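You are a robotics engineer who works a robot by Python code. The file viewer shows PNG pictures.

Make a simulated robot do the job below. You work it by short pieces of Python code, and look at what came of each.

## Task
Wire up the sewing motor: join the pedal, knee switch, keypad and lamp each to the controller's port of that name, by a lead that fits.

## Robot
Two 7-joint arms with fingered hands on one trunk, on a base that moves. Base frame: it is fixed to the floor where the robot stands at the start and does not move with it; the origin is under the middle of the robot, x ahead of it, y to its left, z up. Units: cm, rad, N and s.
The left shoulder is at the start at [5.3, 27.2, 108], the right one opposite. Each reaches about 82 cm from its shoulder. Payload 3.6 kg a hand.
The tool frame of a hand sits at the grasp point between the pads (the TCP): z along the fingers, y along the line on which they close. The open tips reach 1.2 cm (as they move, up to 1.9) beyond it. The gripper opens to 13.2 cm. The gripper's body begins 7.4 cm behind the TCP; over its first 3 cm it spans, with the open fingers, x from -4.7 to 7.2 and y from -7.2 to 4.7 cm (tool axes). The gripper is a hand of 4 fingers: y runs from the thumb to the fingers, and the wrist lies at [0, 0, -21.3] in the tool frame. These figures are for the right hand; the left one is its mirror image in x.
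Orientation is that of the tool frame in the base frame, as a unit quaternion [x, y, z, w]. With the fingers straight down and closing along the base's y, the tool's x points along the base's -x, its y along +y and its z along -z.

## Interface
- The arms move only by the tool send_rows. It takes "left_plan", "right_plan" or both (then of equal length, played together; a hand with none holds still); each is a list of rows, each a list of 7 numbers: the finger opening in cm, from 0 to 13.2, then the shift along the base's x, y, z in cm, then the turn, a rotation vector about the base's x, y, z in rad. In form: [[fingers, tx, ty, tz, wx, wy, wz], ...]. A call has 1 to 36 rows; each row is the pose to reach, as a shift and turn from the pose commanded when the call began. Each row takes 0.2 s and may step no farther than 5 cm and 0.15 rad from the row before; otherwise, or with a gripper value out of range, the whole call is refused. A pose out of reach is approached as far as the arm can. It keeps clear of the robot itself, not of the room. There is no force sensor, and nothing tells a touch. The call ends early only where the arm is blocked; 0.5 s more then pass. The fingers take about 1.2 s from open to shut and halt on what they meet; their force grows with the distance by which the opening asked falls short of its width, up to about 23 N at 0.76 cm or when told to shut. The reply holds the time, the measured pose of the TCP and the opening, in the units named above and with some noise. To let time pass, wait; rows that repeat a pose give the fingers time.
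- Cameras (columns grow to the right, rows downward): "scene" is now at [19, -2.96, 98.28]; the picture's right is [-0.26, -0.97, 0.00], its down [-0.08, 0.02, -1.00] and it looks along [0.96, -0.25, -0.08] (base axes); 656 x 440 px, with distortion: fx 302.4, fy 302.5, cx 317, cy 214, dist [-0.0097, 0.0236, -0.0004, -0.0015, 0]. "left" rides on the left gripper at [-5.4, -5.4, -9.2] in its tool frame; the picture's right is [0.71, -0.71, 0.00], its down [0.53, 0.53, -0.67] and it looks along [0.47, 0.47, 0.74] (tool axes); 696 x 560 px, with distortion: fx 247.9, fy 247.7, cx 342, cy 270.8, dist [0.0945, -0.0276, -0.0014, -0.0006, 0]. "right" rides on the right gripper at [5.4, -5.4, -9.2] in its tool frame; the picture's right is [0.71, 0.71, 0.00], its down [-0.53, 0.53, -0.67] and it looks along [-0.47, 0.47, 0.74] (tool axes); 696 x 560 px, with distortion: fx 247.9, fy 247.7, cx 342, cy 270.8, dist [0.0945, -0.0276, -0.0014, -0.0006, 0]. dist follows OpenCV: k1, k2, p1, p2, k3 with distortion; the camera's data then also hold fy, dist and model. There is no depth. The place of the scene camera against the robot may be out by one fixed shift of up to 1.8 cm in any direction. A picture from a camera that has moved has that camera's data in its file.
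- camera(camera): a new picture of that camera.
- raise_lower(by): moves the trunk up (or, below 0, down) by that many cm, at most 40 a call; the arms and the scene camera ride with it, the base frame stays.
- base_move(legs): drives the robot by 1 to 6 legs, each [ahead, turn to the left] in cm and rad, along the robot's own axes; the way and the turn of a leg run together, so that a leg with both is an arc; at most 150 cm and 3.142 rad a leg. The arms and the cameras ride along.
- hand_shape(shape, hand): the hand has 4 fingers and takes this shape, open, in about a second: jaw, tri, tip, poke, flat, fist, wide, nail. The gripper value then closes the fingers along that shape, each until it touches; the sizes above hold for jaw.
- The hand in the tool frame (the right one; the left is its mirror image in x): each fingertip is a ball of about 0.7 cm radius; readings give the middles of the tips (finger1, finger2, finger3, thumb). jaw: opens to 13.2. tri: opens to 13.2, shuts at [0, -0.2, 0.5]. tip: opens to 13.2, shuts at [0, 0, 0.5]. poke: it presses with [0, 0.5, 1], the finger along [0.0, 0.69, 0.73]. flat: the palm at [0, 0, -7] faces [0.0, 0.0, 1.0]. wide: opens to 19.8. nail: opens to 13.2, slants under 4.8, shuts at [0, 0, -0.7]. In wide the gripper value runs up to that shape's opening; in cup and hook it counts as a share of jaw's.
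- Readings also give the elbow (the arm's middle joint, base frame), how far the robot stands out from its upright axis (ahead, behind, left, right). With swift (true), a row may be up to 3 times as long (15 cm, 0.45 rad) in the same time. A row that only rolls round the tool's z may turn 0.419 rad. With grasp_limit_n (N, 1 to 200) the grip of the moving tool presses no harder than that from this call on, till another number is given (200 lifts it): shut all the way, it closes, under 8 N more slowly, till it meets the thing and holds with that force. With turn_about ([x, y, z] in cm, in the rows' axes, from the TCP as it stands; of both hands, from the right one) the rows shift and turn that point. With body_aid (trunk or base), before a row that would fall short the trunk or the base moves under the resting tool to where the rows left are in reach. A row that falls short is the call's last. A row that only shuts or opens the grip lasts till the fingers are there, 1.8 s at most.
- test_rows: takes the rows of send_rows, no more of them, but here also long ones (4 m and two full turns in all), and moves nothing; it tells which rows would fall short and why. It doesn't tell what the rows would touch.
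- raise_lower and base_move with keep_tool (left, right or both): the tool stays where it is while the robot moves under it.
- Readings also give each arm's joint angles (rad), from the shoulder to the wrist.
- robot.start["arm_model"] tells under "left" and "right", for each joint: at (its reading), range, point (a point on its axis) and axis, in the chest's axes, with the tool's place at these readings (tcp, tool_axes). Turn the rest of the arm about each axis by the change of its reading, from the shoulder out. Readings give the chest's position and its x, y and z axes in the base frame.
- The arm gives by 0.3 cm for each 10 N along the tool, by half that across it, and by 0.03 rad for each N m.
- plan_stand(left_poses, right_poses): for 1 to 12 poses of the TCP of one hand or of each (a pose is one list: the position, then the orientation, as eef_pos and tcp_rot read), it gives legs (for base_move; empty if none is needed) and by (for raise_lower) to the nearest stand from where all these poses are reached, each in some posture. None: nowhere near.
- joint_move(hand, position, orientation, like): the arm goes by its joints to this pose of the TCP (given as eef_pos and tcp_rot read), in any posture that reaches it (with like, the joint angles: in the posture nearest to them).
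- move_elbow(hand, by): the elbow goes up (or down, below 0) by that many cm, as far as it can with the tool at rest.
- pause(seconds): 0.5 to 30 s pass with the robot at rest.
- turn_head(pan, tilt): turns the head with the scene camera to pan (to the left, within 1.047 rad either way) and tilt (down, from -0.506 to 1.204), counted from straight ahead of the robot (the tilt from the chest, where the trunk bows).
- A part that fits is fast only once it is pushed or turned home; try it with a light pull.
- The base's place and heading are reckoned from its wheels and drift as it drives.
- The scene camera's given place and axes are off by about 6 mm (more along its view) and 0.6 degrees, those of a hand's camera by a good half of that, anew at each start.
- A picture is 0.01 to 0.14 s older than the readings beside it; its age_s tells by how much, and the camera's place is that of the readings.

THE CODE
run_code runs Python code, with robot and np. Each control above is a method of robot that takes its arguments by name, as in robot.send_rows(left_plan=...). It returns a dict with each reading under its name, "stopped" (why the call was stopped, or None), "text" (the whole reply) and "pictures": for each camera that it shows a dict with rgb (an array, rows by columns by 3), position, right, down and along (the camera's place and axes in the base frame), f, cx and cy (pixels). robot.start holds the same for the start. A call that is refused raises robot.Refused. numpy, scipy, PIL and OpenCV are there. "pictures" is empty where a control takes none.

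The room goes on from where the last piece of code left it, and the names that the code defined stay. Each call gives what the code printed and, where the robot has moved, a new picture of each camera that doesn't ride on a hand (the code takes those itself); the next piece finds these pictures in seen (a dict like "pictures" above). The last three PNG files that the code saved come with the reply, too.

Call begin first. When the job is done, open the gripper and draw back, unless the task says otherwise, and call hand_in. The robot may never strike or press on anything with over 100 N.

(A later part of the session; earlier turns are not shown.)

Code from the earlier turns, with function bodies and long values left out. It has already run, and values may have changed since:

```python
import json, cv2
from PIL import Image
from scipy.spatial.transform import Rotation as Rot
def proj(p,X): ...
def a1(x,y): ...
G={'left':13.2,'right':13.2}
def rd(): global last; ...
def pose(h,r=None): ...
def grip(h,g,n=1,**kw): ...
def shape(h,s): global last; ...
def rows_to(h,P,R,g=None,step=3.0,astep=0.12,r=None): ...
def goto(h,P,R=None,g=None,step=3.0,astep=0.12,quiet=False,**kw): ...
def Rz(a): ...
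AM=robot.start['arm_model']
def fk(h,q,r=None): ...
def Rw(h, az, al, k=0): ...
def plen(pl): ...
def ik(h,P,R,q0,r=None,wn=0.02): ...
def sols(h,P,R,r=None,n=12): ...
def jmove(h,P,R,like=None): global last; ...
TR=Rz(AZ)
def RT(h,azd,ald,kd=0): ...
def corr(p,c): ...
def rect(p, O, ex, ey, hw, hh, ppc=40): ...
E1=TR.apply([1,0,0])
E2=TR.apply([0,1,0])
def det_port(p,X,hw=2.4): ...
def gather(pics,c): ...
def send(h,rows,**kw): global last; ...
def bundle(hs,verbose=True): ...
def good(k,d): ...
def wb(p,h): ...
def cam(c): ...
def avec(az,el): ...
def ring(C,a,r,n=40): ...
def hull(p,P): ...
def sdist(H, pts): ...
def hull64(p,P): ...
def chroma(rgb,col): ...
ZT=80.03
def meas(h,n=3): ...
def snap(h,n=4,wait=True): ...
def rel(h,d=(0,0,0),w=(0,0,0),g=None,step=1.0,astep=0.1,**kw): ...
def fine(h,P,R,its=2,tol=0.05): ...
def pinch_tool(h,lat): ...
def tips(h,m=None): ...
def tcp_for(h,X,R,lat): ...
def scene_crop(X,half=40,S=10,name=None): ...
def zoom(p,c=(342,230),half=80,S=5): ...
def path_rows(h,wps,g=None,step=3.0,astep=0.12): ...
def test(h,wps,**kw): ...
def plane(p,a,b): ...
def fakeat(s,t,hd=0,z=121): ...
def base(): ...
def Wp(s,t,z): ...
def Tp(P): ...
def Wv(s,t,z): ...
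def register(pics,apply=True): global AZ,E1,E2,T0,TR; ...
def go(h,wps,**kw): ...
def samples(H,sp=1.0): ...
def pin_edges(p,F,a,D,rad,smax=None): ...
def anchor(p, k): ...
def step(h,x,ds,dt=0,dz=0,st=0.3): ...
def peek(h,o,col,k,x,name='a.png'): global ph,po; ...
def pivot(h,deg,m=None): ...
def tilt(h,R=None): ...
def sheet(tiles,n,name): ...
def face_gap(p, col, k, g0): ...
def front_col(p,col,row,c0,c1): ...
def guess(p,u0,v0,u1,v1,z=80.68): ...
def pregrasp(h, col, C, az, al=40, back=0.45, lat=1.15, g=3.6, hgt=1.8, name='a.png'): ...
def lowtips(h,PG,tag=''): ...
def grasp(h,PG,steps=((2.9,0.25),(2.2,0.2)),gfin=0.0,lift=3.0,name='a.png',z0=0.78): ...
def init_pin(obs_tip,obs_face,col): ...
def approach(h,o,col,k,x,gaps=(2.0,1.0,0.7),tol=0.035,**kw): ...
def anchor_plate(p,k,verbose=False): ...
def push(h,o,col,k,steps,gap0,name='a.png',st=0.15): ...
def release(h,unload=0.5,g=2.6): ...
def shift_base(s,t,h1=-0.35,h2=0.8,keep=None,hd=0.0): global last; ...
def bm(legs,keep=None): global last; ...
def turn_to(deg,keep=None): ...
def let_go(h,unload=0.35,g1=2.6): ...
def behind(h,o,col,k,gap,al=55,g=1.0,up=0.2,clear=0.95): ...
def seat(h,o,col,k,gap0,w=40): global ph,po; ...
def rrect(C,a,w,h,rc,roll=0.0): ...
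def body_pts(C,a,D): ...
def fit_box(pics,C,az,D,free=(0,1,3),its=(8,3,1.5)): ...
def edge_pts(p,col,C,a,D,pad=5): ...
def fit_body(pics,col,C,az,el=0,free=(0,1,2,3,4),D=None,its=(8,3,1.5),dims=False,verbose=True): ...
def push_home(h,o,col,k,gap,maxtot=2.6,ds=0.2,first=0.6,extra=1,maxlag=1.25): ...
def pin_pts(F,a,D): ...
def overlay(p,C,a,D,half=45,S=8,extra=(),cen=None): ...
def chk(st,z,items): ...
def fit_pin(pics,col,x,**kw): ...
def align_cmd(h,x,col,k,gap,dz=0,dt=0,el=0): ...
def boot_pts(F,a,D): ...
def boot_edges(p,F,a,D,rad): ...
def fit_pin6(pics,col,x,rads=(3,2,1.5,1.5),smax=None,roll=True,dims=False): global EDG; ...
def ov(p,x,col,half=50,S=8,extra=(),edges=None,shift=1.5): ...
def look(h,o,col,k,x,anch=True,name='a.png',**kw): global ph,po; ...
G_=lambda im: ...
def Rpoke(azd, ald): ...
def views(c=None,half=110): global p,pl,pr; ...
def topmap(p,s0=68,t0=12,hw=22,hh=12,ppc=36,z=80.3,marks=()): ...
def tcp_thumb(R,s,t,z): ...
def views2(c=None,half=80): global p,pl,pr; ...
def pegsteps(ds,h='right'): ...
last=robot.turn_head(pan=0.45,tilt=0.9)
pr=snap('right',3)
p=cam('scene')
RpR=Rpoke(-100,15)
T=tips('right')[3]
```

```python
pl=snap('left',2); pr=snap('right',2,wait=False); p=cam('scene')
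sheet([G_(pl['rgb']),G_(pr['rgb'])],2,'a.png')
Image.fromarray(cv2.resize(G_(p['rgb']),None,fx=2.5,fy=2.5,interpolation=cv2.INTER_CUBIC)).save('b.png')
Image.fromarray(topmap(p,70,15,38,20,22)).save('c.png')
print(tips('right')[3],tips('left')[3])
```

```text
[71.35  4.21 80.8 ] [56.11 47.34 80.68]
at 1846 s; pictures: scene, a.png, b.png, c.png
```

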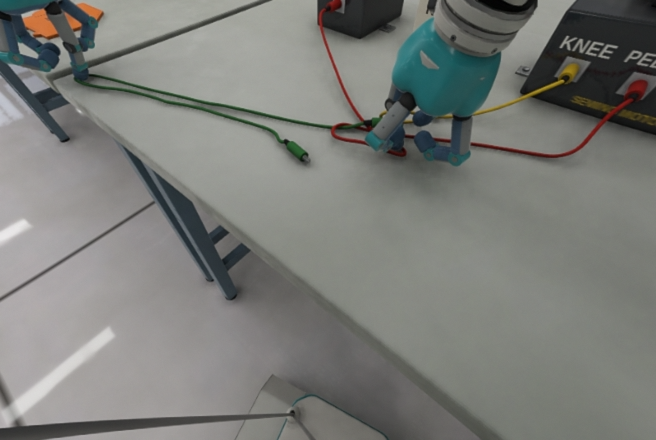

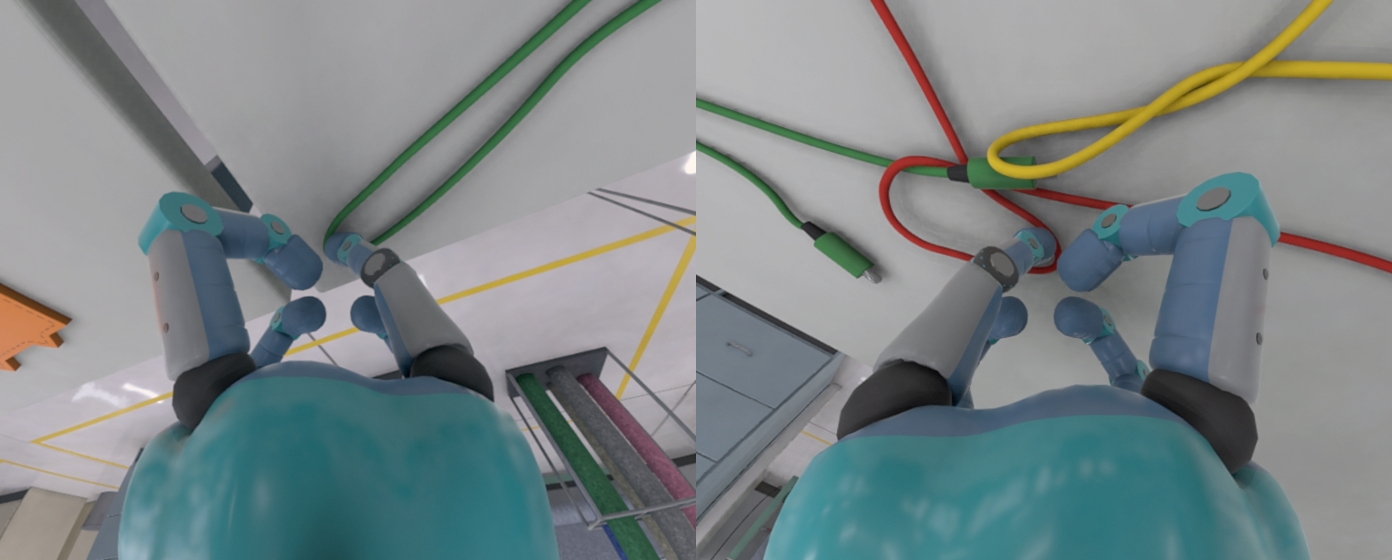

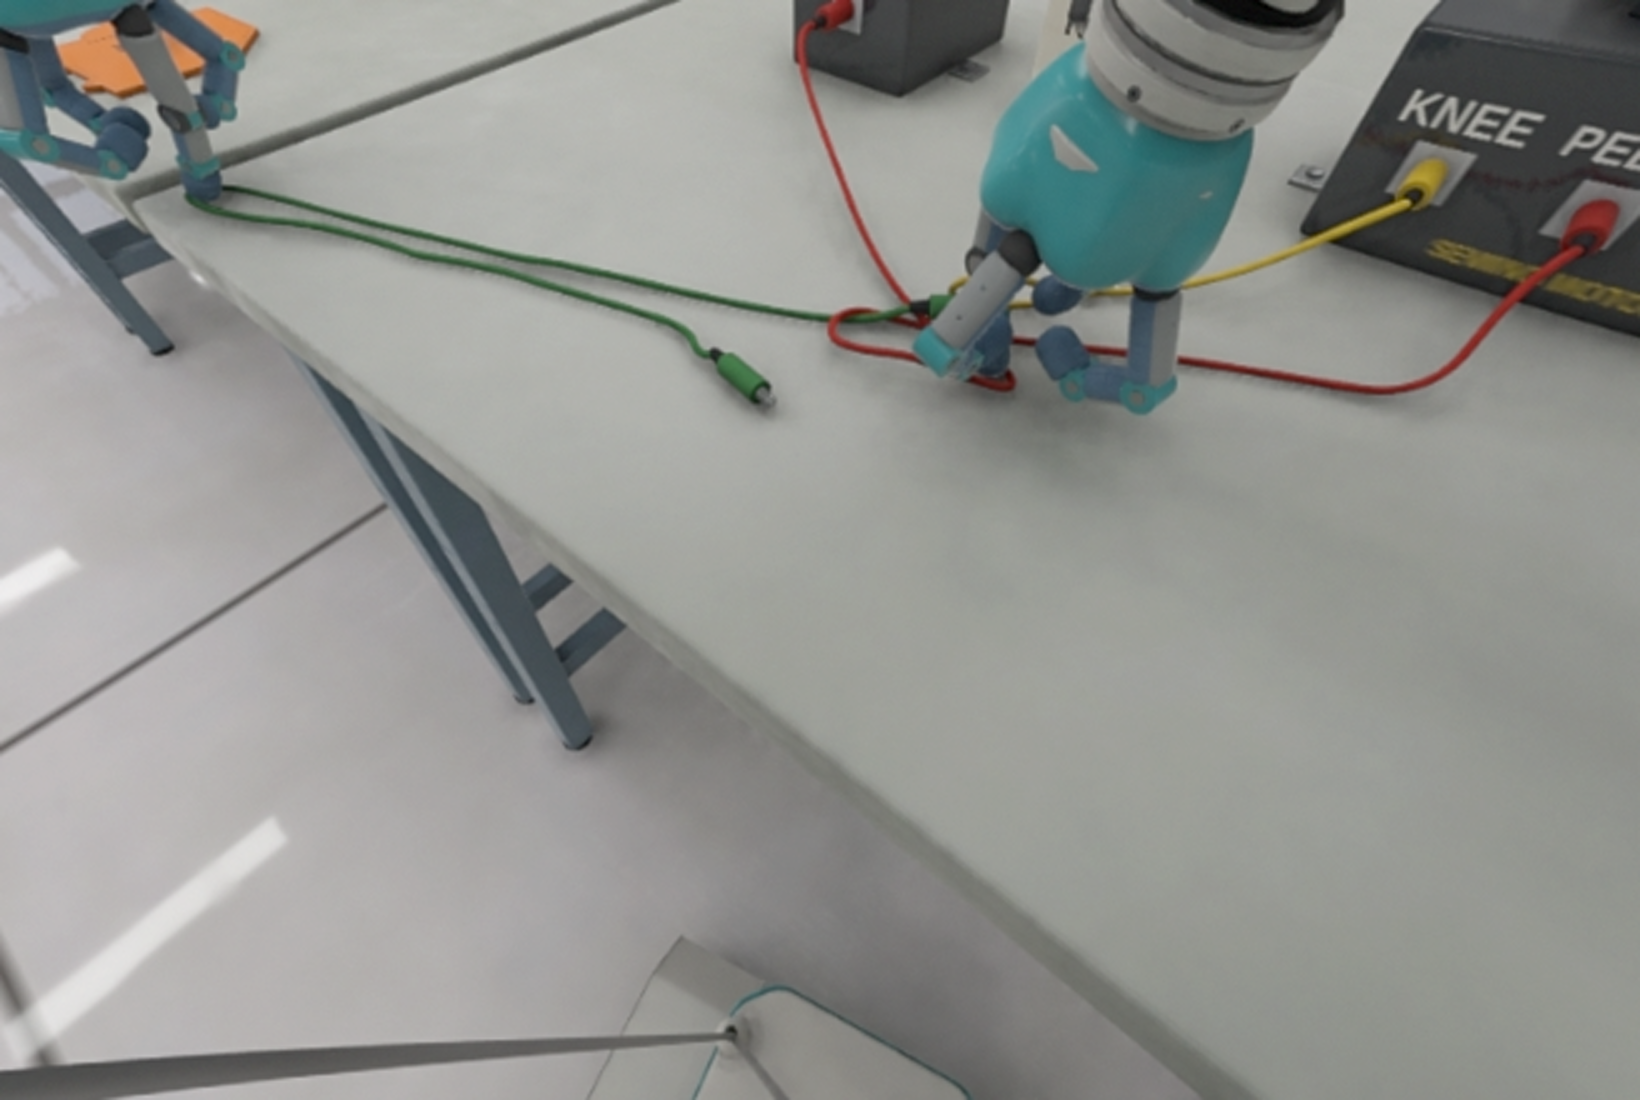

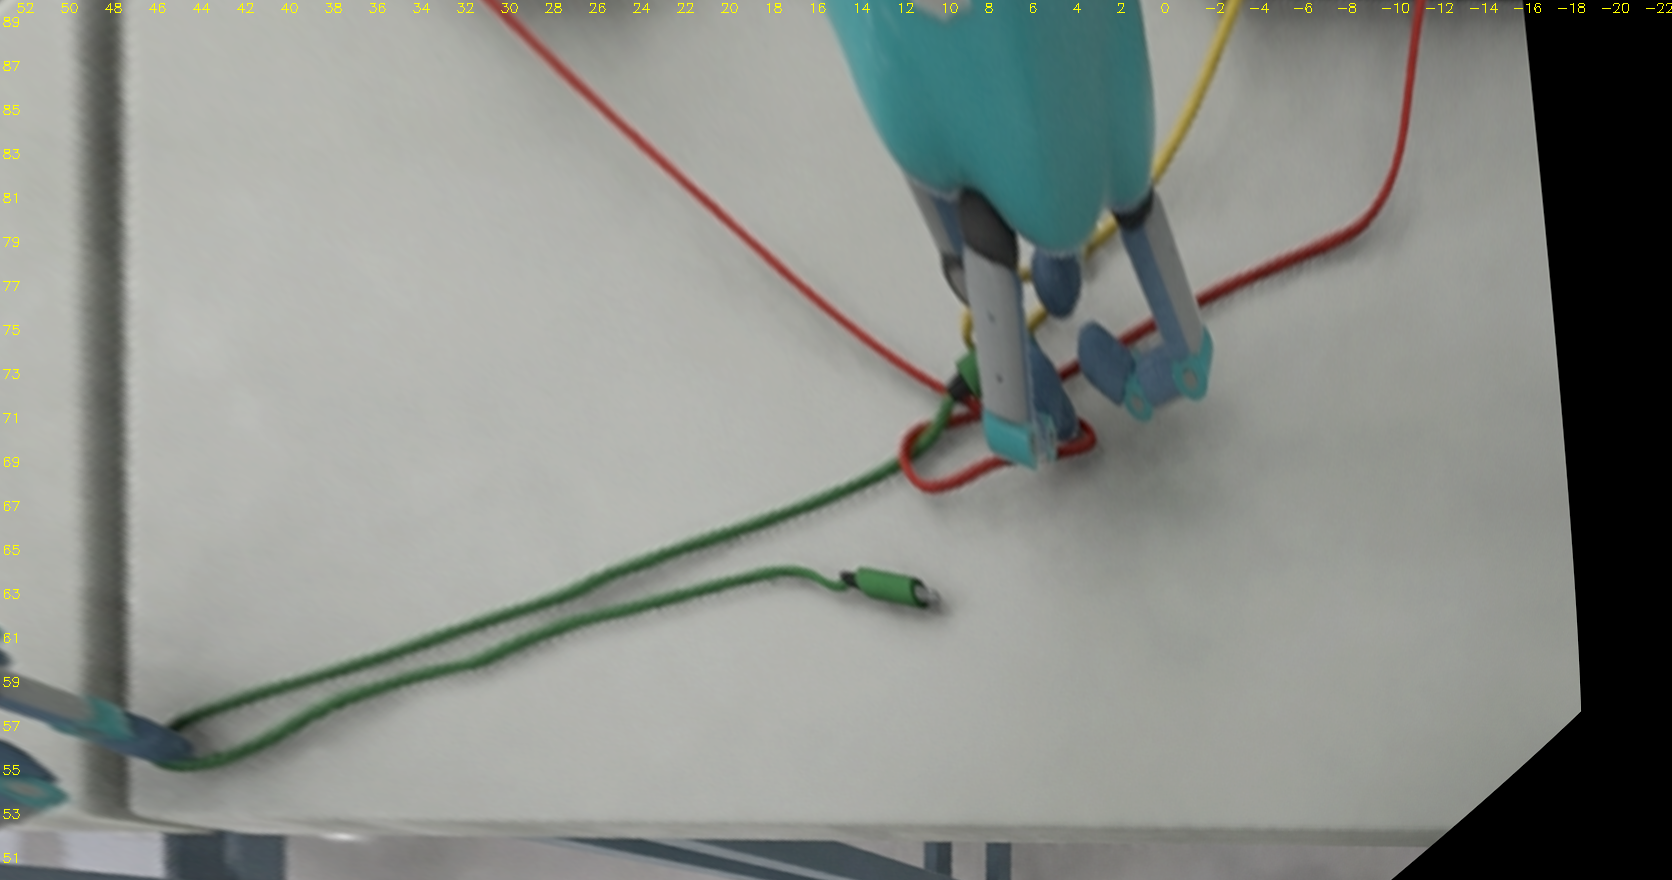

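```python
rel('right',Wv(0,0.5,0),step=0.3); rel('right',Wv(0,0,3),step=0.6); rel('right',Wv(0,0,8),step=1.5)
r=robot.hand_shape(shape='tip',hand='right'); G['right']=13.2; rd()
grip('right',2.4)
P,R=pose('right'); print(Tp(P)); print([R.inv().apply(Wp(*x)-P).round(2) for x in tips('right')])
views()
```

```text
[71.43  4.57 91.94]
[array([ 9.66, -0.04, -0.85]), array([0.05, 1.89, 0.52]), array([-9.58, -0.01, -0.91]), array([ 0.04, -1.87,  0.49])]
at 1856 s; pictures: scene, a.png, b.png
```

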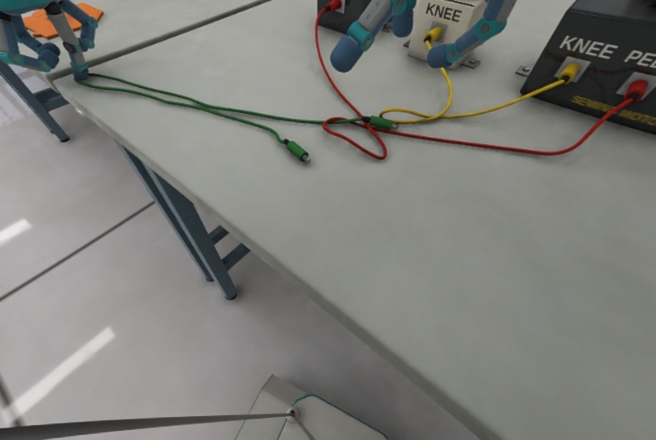

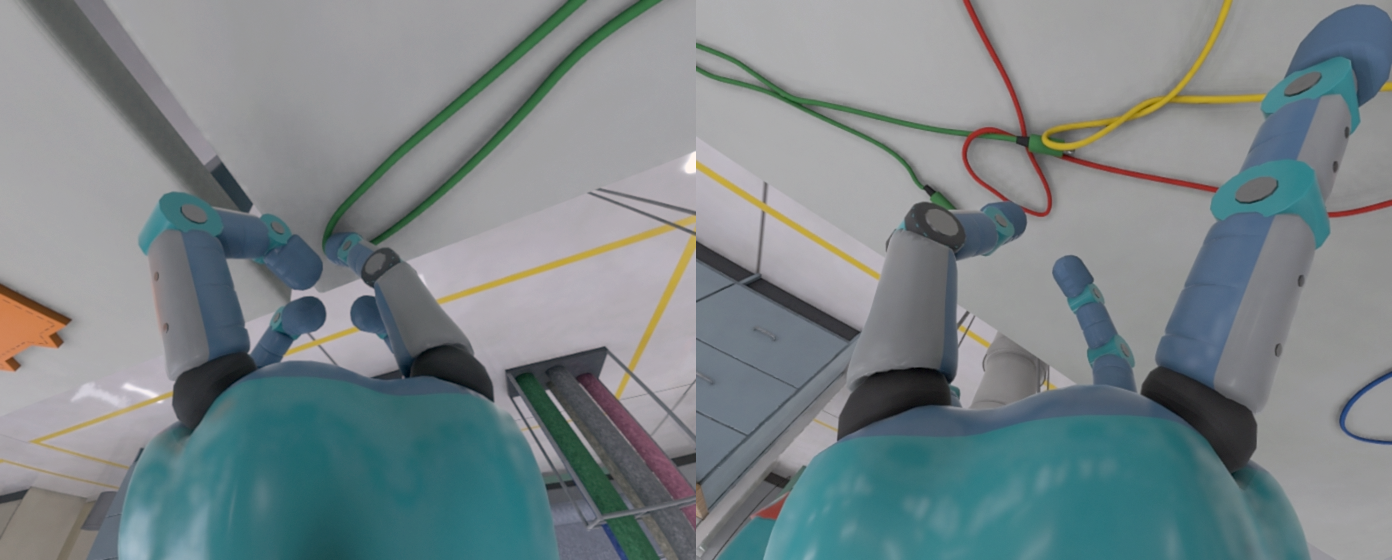

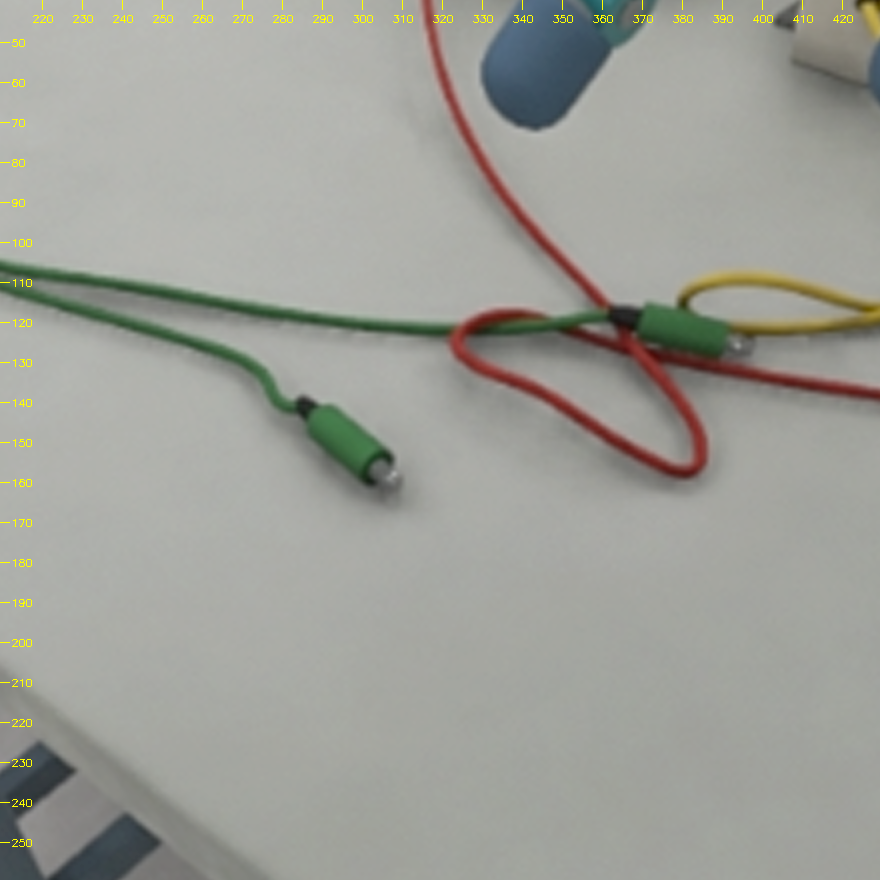

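```python
sheet([topmap(pr,71,10,10,8,44,z=80.5),topmap(p,71,10,10,8,44,z=80.5)],2,'a.png')
sheet([zoom(pr,(320,165),75,6)],1,'b.png')
print(Tp(p['position']),Tp(pr['position']))
```

```text
[ 45.16  -5.4  101.32] [ 76.88   6.38 102.18]
at 1856 s; pictures: a.png, b.png
```

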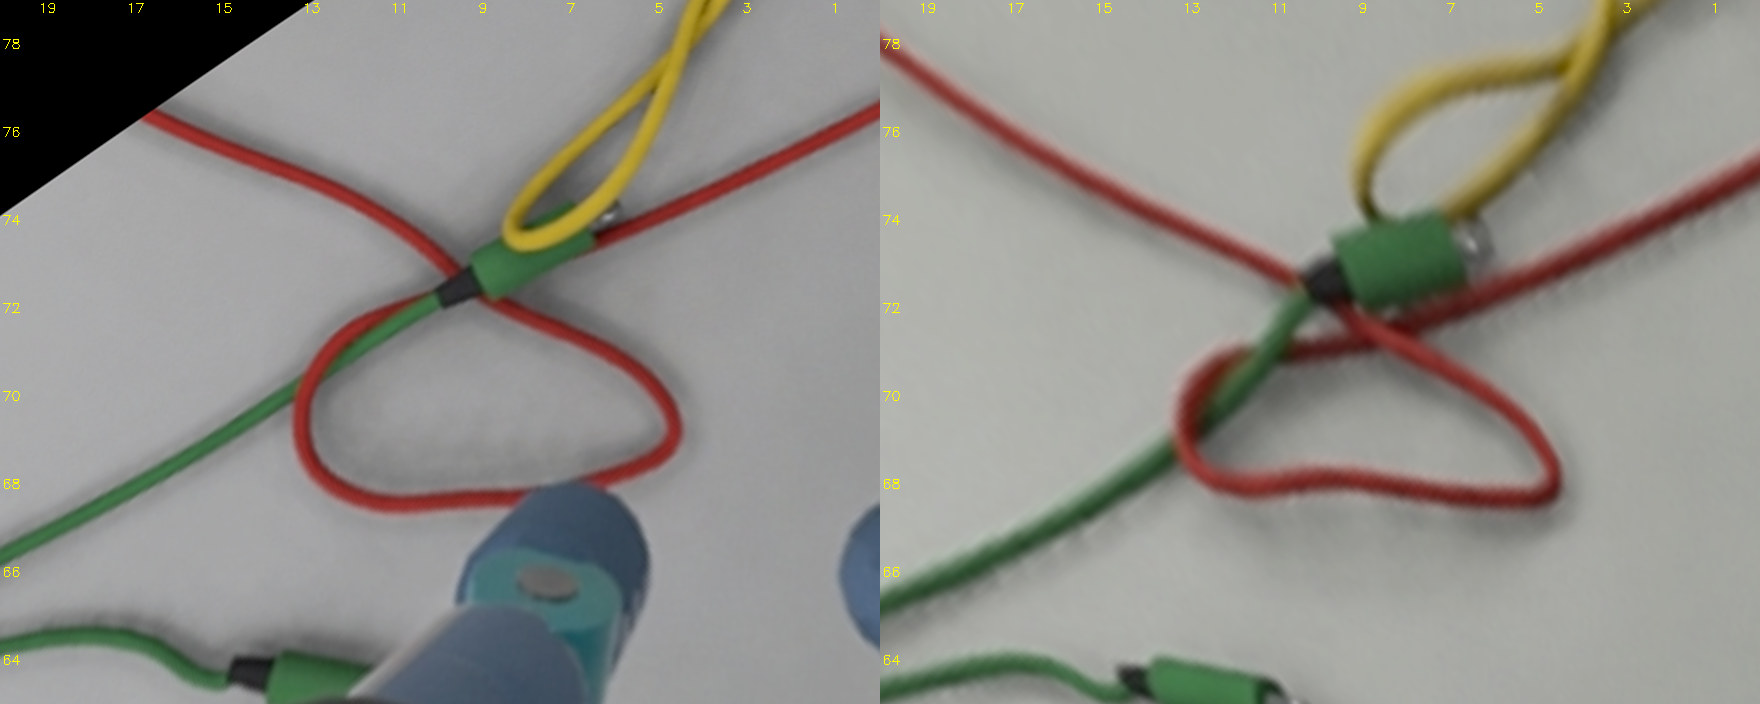

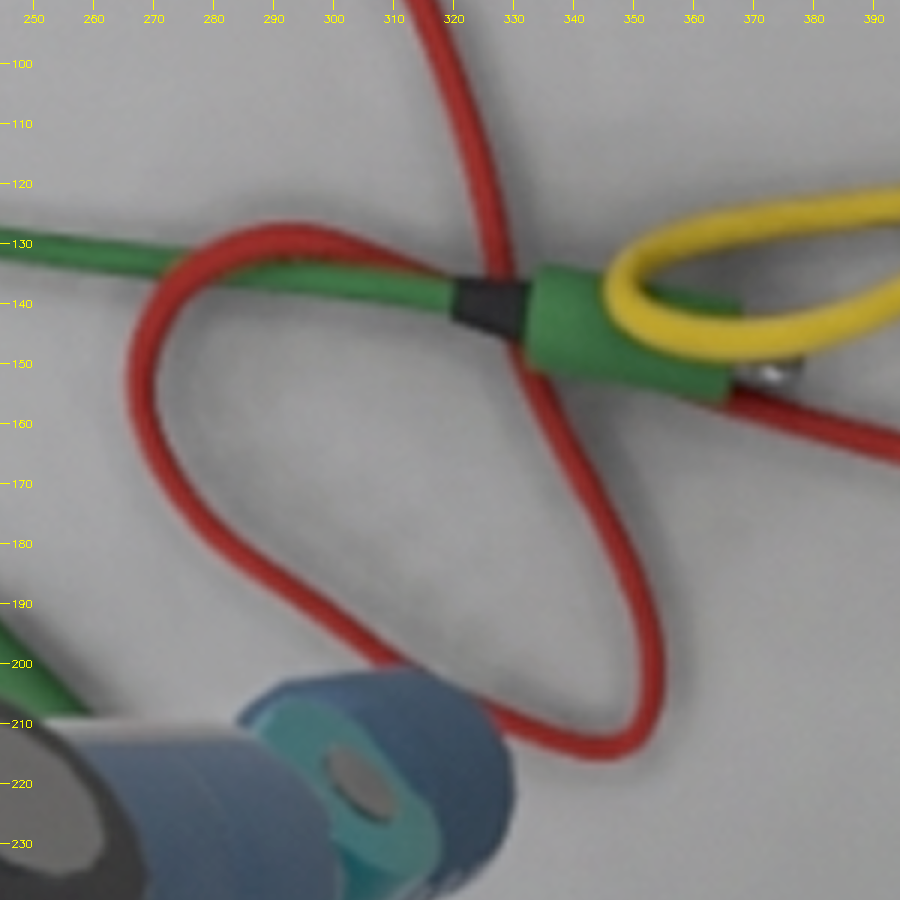

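```python
print(last['right_joint angles'],AM['right']['range'])
for az in (-20,-35,180):
    R=Rpoke(az,0); test('right',[(Wp(68,10.5,88),R),(Wp(67.8,11.3,81.4),R)],step=4,astep=0.14)
```

```text
[1.401, 0.284, -1.216, 1.499, -1.845, 1.361, 0.302] [[-1.15192, 2.96706], [-0.40143, 2.56563], [-2.56563, 2.56563], [0.03491, 2.51327], [-2.86234, 2.86234], [-2.00713, 2.00713], [-3.00197, 3.00197]]
13 rows: right hand would fall short: row 11, 12, 13 (row 11: the arm would meet the robot's body; short by 0.7 cm and 0.122 rad; the last pose is in reach with the trunk moved by -40.0 cm; with body_aid the robot looks for a place from which the rows are in reach)
right fingertips at the last pose, as now bent (base frame): [[74.2, 7.9, 82.4], [70.9, -1.3, 81.0], [64.4, -8.6, 82.5], [67.7, 0.6, 81.0]]
11 rows: right hand would fall short: row 9, 10, 11 (row 9: the arm would meet the robot's body; short by 0.7 cm and 0.105 rad; the last pose is in reach with the trunk moved by -35.0 cm; with body_aid the robot looks for a place from which the rows are in reach)
right fingertips at the last pose, as now bent (base frame): [[76.1, 6.4, 82.4], [70.6, -1.7, 81.0], [62.4, -7.1, 82.5], [68.0, 1.0, 81.0]]
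13 rows: right hand would fall short: row 11, 12, 13 (row 11: the arm would meet the robot's body; short by 0.9 cm and 0.157 rad; the last pose is in reach with the trunk moved by -35.0 cm; with body_aid the robot looks for a place from which the rows are in reach)
right fingertips at the last pose, as now bent (base frame): [[67.5, -9.8, 82.4], [67.4, 0.0, 81.0], [71.0, 9.1, 82.5], [71.2, -0.7, 81.0]]
at 1856 s; pictures: scene
```

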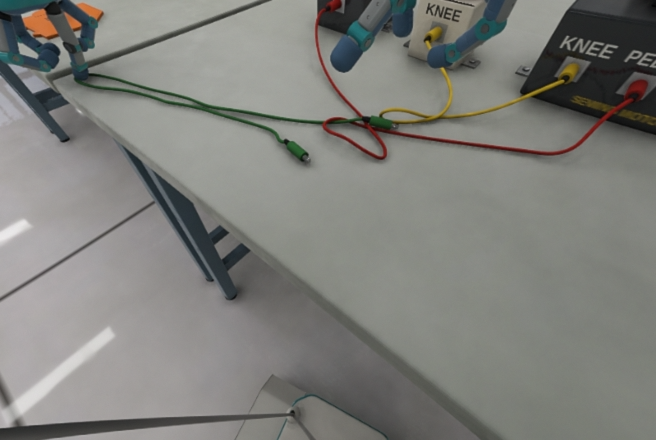

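```python
def lean(R,ds,dt):
    # wrist leans toward +s by ds deg and toward +t by dt deg
    return Rot.from_rotvec(E2*np.radians(ds)-E1*np.radians(dt))*R
print(last['right_elbow'],Tp(np.array(last['right_elbow'])))
for az,ds,dt in ((-20,8,-6),(-35,8,-10),(-10,12,-4)):
    R=lean(Rpoke(az,0),ds,dt); print(az,ds,dt,TR.inv().apply(R.apply([0,0,-1]))); test('right',[(Wp(68,10.5,88),R),(Wp(67.8,11.0,81.4),R)],step=4,astep=0.14)
```

```text
[65.1, -41.38, 112.28] [ 71.1  -29.78 112.28]
-20 8 -6 [ 0.14 -0.1   0.98]
12 rows: right hand would fall short: row 12 (row 12: the arm would meet the robot's body; short by 3.0 cm and 0.0 rad; the last pose is in reach with the trunk moved by -10.0 cm; with body_aid the robot looks for a place from which the rows are in reach)
right fingertips at the last pose, as now bent (base frame): [[74.3, 7.5, 82.9], [70.8, -1.5, 80.7], [64.4, -9.0, 82.0], [67.6, 0.3, 81.3]]
-35 8 -10 [ 0.14 -0.17  0.98]
11 rows: every row is in reach
right fingertips at the last pose, as now bent (base frame): [[76.2, 5.8, 83.0], [70.5, -1.9, 80.6], [62.5, -7.5, 81.8], [67.9, 0.8, 81.4]]
-10 12 -4 [ 0.21 -0.07  0.98]
14 rows: right hand would fall short: row 13, 14 (row 13: the arm would meet the robot's body; short by 3.4 cm and 0.035 rad; the last pose is in reach with the trunk moved by -15.0 cm; with body_aid the robot looks for a place from which the rows are in reach)
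right fingertips at the last pose, as now bent (base frame): [[72.8, 8.2, 82.7], [70.9, -1.3, 80.6], [66.0, -9.7, 82.1], [67.4, 0.0, 81.4]]
at 1856 s; pictures: scene
```

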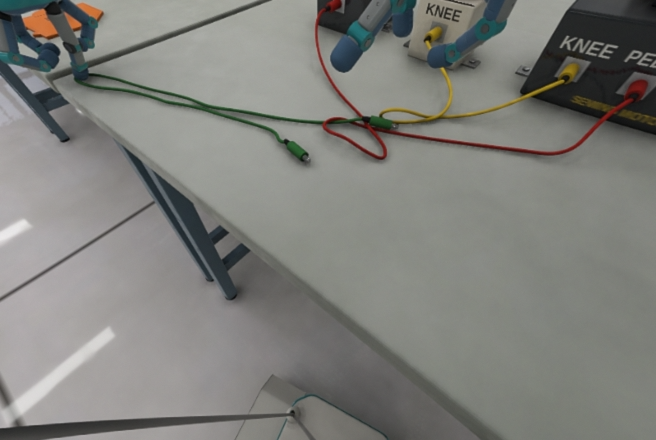

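```python
Rr=lean(Rpoke(-25,0),9,-10)
PT=lambda R,s,t,z: Wp(s,t,z)-R.apply([0,0,0.5])
go('right',[(PT(Rr,68,10.0,90),Rr),(PT(Rr,67.8,10.8,84.5),Rr)],step=2,astep=0.12)
print(tips('right'))
views2()
pr2=pr
sheet([topmap(pr,70,10,8,7,50,z=81.0,marks=[(67.8,10.8)]),topmap(p,70,10,8,7,50,z=81.0,marks=[(67.8,10.8)])],2,'b.png')
```

```text
right at [67.76 10.69 84.96] err 0.12 0.002 q [1.412, -0.033, -1.302, 0.977, -1.639, 1.293, -1.227]
[[72.09 19.08 86.8 ]
 [69.47  9.9  84.18]
 [63.82  1.77 85.16]
 [66.08 11.43 85.02]]
at 1861 s; pictures: scene, a.png, b.png
```

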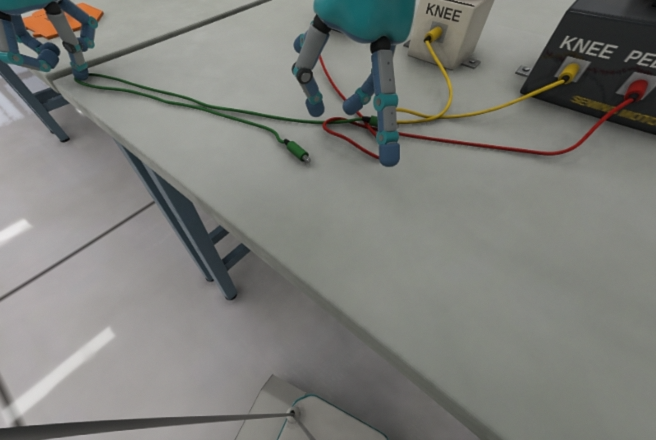

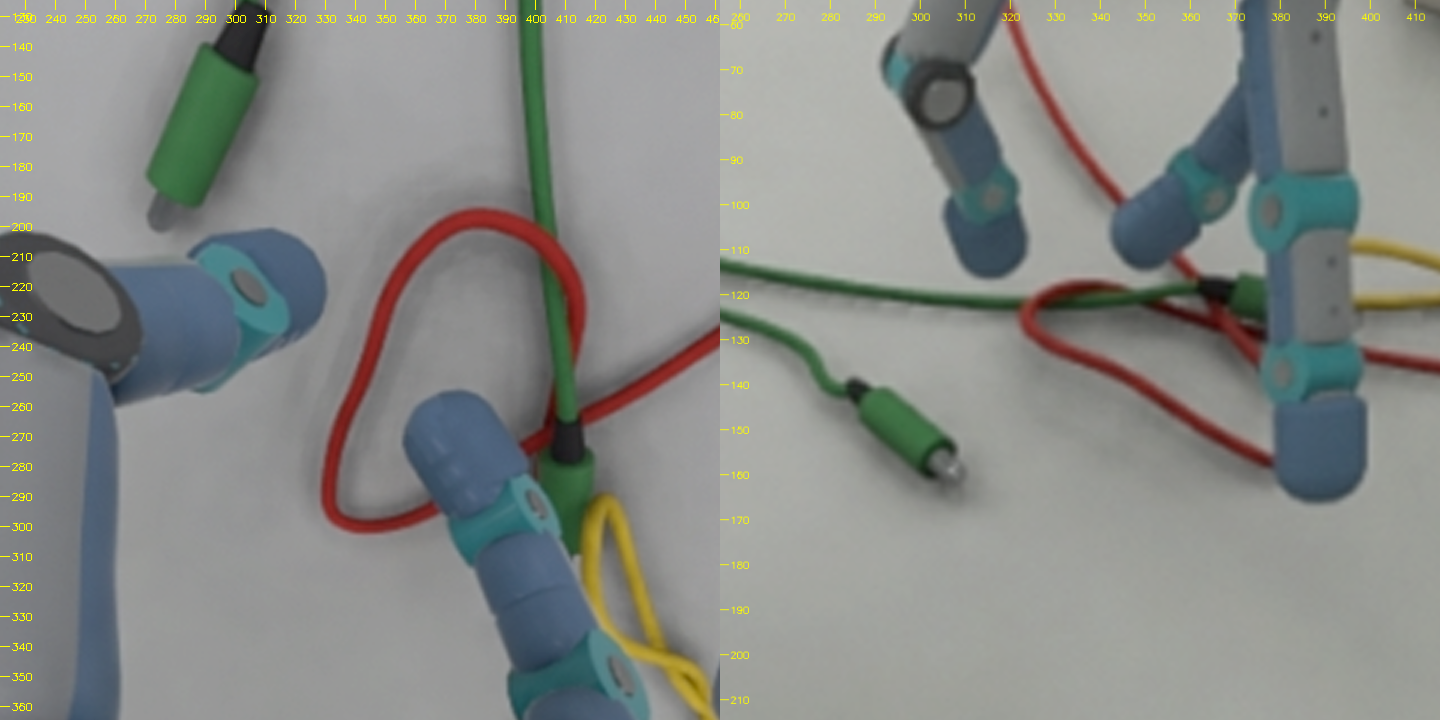

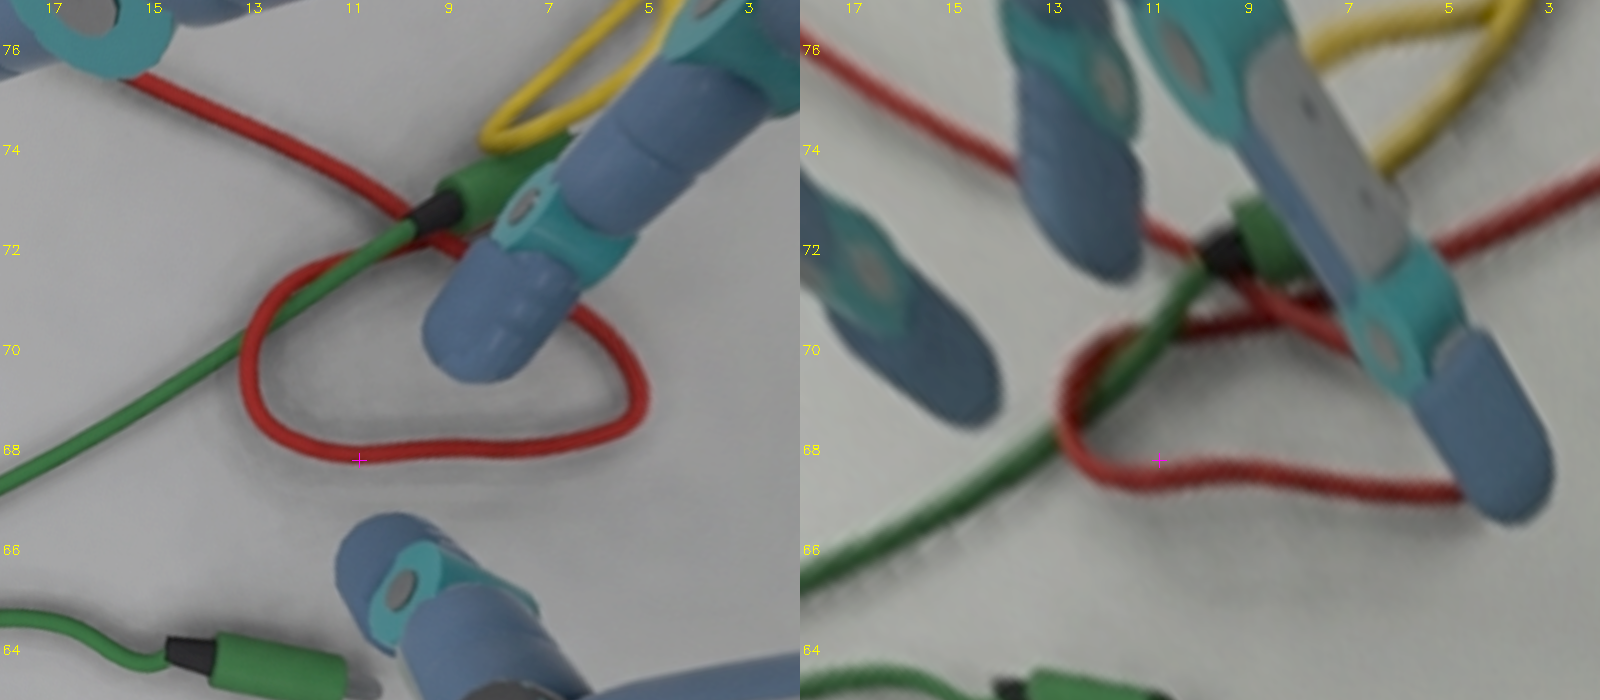

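```python
go('right',[(PT(Rr,67.9,11.2,82.6),Rr)],g=1.6,step=1)
go('right',[(PT(Rr,67.9,11.2,81.15),Rr)],step=0.5); print(tips('right'))
a0=snap('right',1)
grip('right',0.0,n=2); print(last['right_gripper'] if 'right_gripper' in last else [k for k in last]); 
a1=snap('right',1)
rel('right',Wv(0.7,-0.3,2.0),step=0.5)
a2=snap('right',1); p=cam('scene')
sheet([zoom(q,(362,235),90,3) for q in(a0,a1,a2)],3,'a.png'); sheet([zoom(p,(350,120),80,5)],1,'b.png')
```

```text
right at [68.03 11.43 82.97] err 0.34 0.006 q [1.395, -0.094, -1.314, 0.86, -1.639, 1.267, -1.3]
right at [68.01 10.96 81.77] err 0.21 0.007 q [1.368, -0.08, -1.333, 0.887, -1.66, 1.237, -1.281]
[[72.1  19.15 83.38]
 [69.28 10.48 80.92]
 [64.05  2.59 81.47]
 [66.58 11.68 81.69]]
['stopped', 'text', 'time', 'left_eef_pos', 'left_tcp_rot', 'left_finger_gap', 'left_shape', 'left_fingertips', 'left_joint angles', 'left_elbow', 'right_eef_pos', 'right_tcp_rot', 'right_finger_gap', 'right_shape', 'right_fingertips', 'right_joint angles', 'right_elbow', "right joints allow a turn about the tool's z of", 'trunk travel left (down, up)', 'robot x, y, heading', 'stands out', 'chest position', 'chest axes', 'head pan, tilt', 'pictures']
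at 1869 s; pictures: scene, a.png, b.png
```

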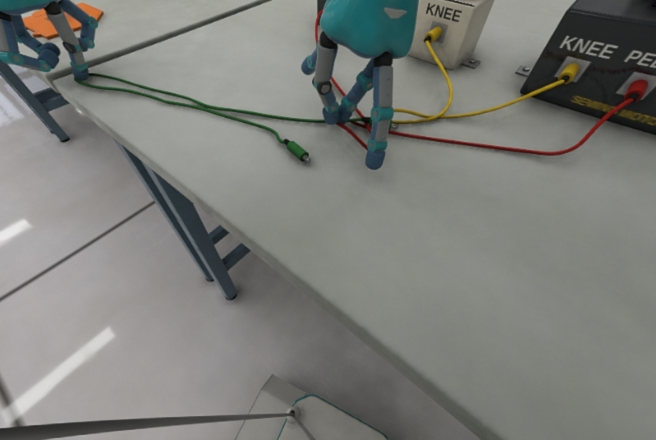

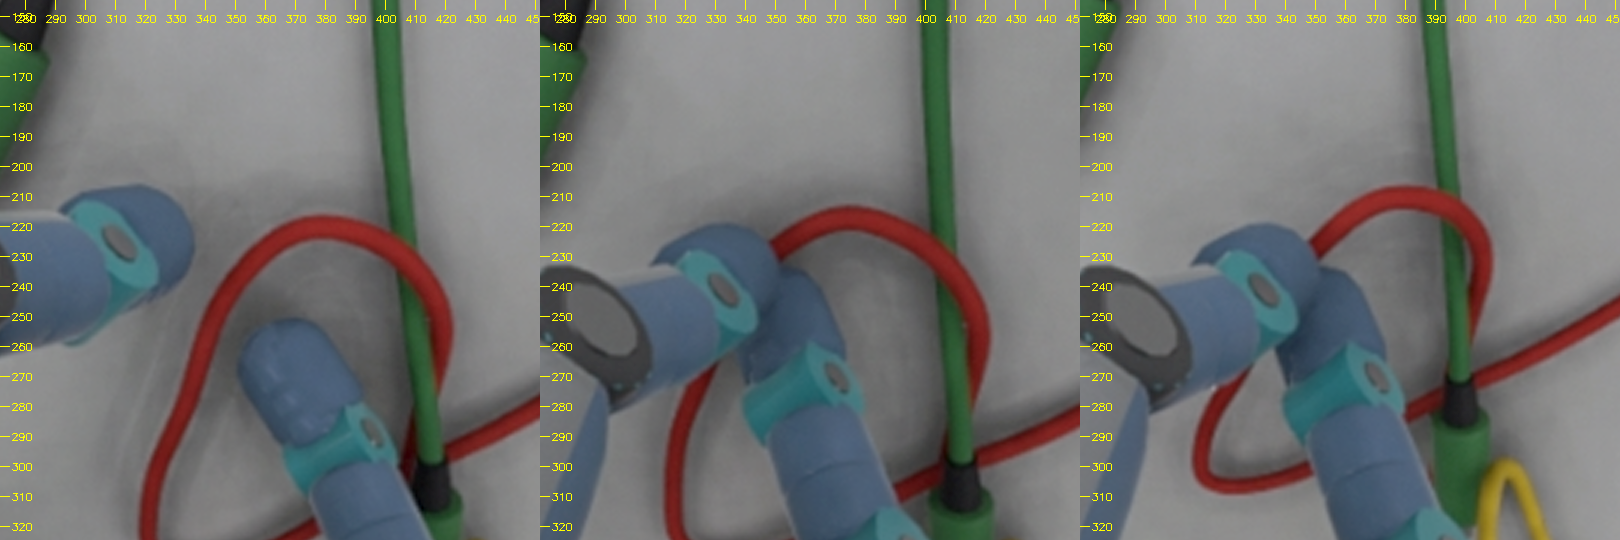

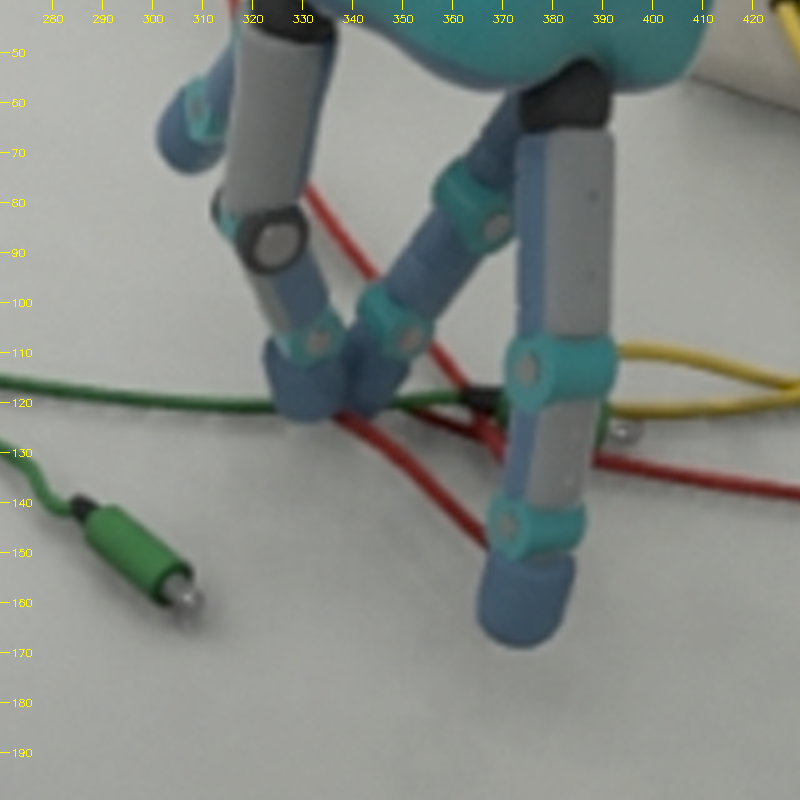

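```python
def steps2(ds,h='right',c=(362,235),half=110):
    ims=[]
    for d in ds:
        rel(h,Wv(*d),step=0.5)
        pr=snap('right',1); p=cam('scene')
        ims.append((cv2.resize(zoom(pr,c,half,3),(640,640)),zoom(p,(370,105),80,4)))
    print(tips('right')[3],tips('left')[3])
    sheet([a for a,b in ims]+[b for a,b in ims],len(ims),'a.png')
steps2([(1.2,-1.0,1.8),(1.8,-1.5,0.8),(1.5,-2.0,0)])
```

```text
[72.42  6.51 85.79] [56.05 47.53 80.66]
at 1878 s; pictures: scene, a.png
```

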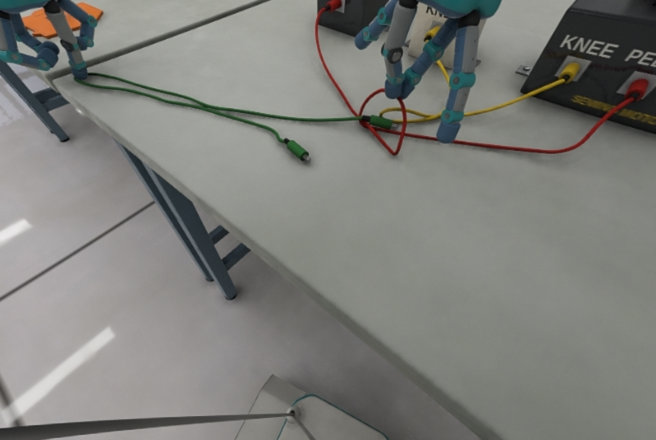

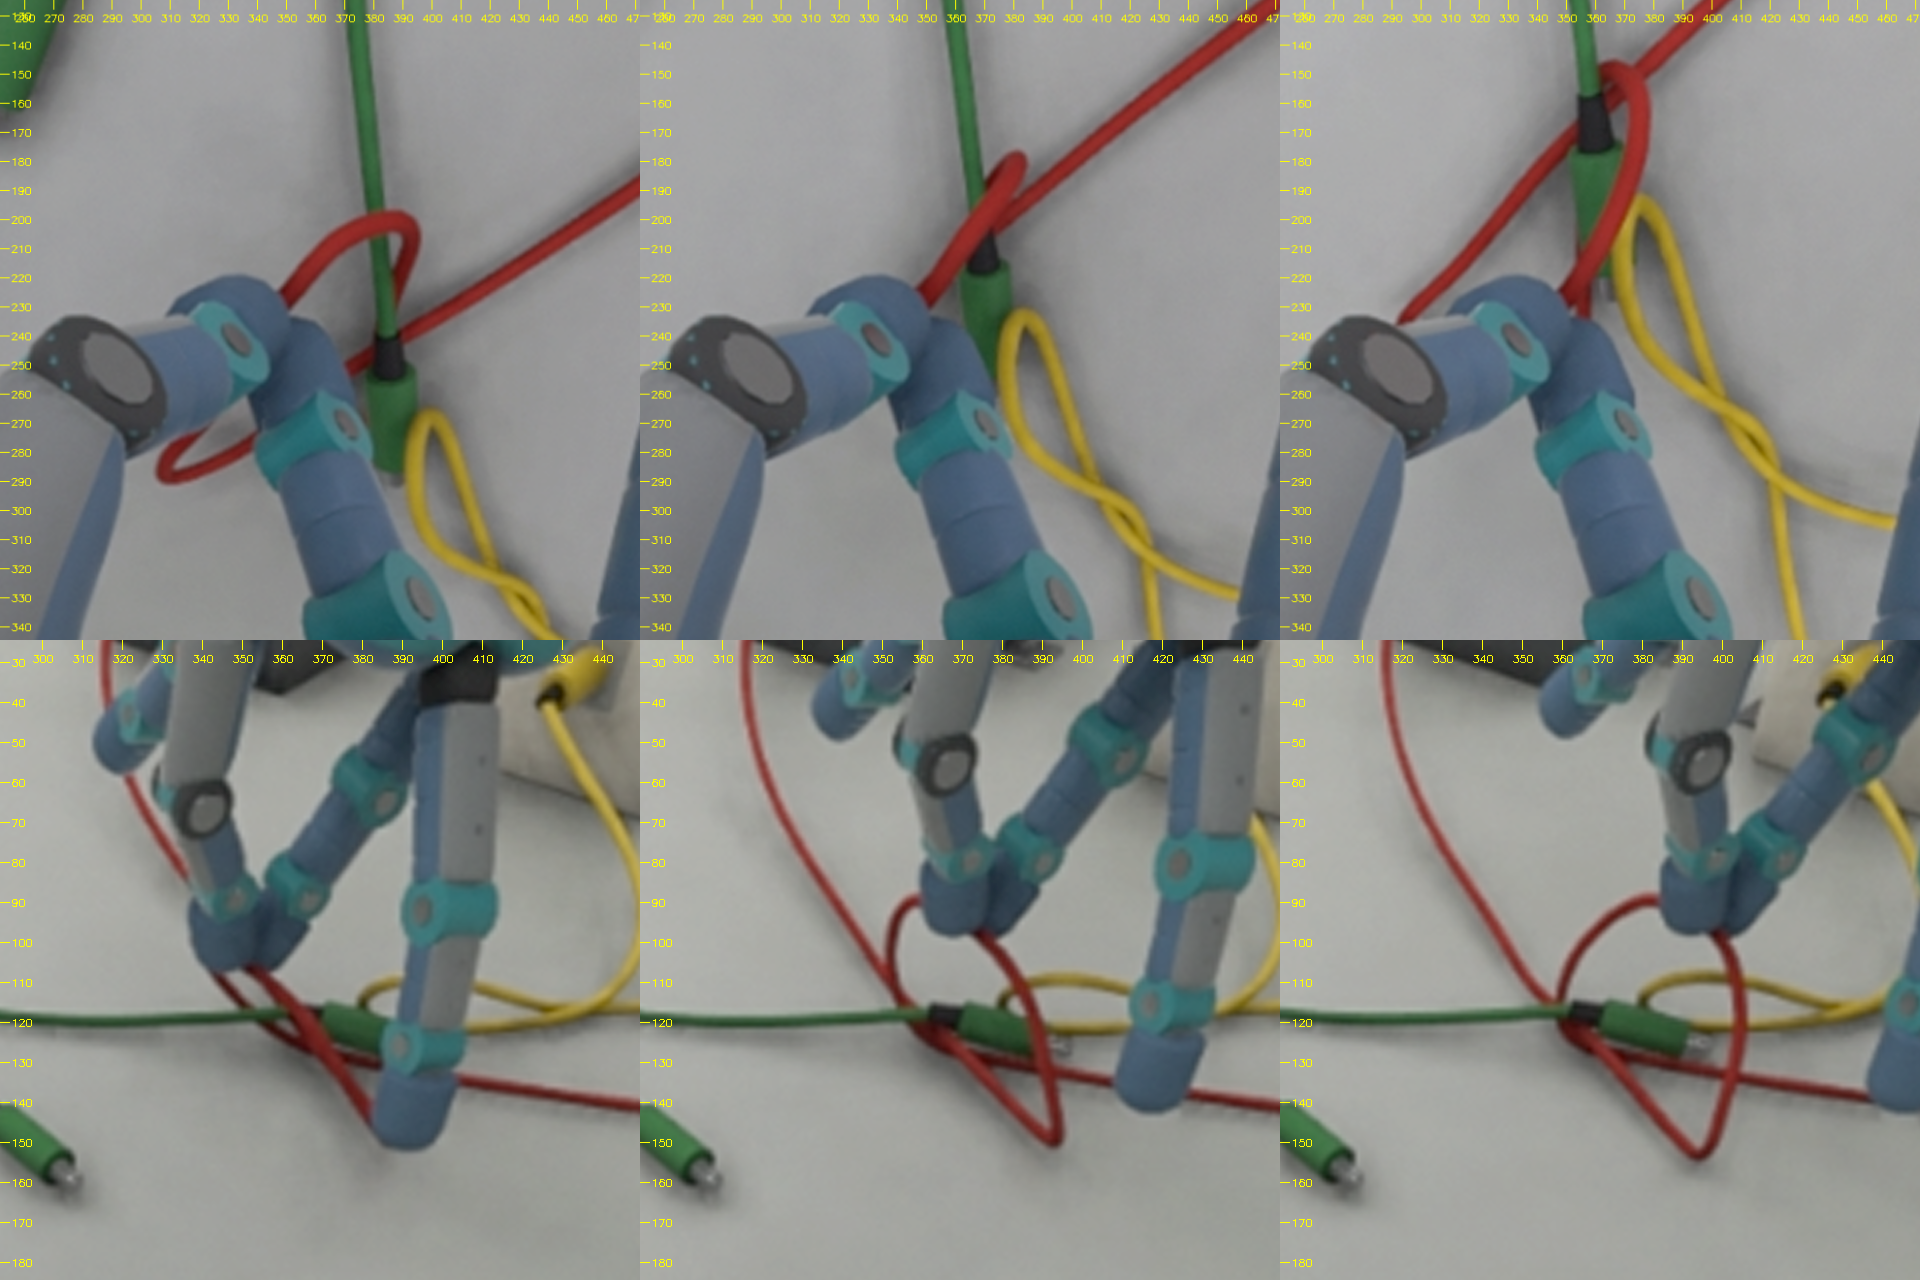

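```python
rel('left',Wv(0,-0.8,0),step=0.3); rel('left',Wv(0,-0.3,3),step=0.6); rel('left',Wv(0,-3,9),step=1.5)
robot.hand_shape(shape='tip',hand='left'); G['left']=13.2; rd(); grip('left',1.4)
P,R=pose('left'); y=TR.inv().apply(R.apply([0,1,0])); print(Tp(P),'y az',np.degrees(np.arctan2(y[1],y[0])),last['left_joint angles'],last["left joints allow a turn about the tool's z of"] if "left joints allow a turn about the tool's z of" in last else '')
for az in(-152,28):
    Rl=lean(Rpoke(az,0),-3,3); test('left',[(PT(Rl,64,27,90),Rl),(PT(Rl,66,21.5,84),Rl),(PT(Rl,66,21.5,80.8),Rl)],step=4,astep=0.14)
p=cam('scene'); Image.fromarray(topmap(p,66,26,24,12,36)).save('a.png')
```

```text
[56.01 43.45 93.32] y az 110.38614262317769 [0.691, 1.682, -0.838, 1.854, -1.398, 1.299, -1.093] [1.92, -4.014]
17 rows: every row is in reach
left fingertips at the last pose, as now bent (base frame): [[66.6, 18.8, 81.0], [68.3, 9.6, 80.7], [72.1, 0.9, 82.6], [70.6, 10.3, 80.6]]
15 rows: every row is in reach
left fingertips at the last pose, as now bent (base frame): [[72.0, 1.3, 82.3], [70.4, 10.3, 80.7], [66.4, 19.2, 81.3], [68.1, 9.6, 80.6]]
at 1887 s; pictures: scene, a.png
```

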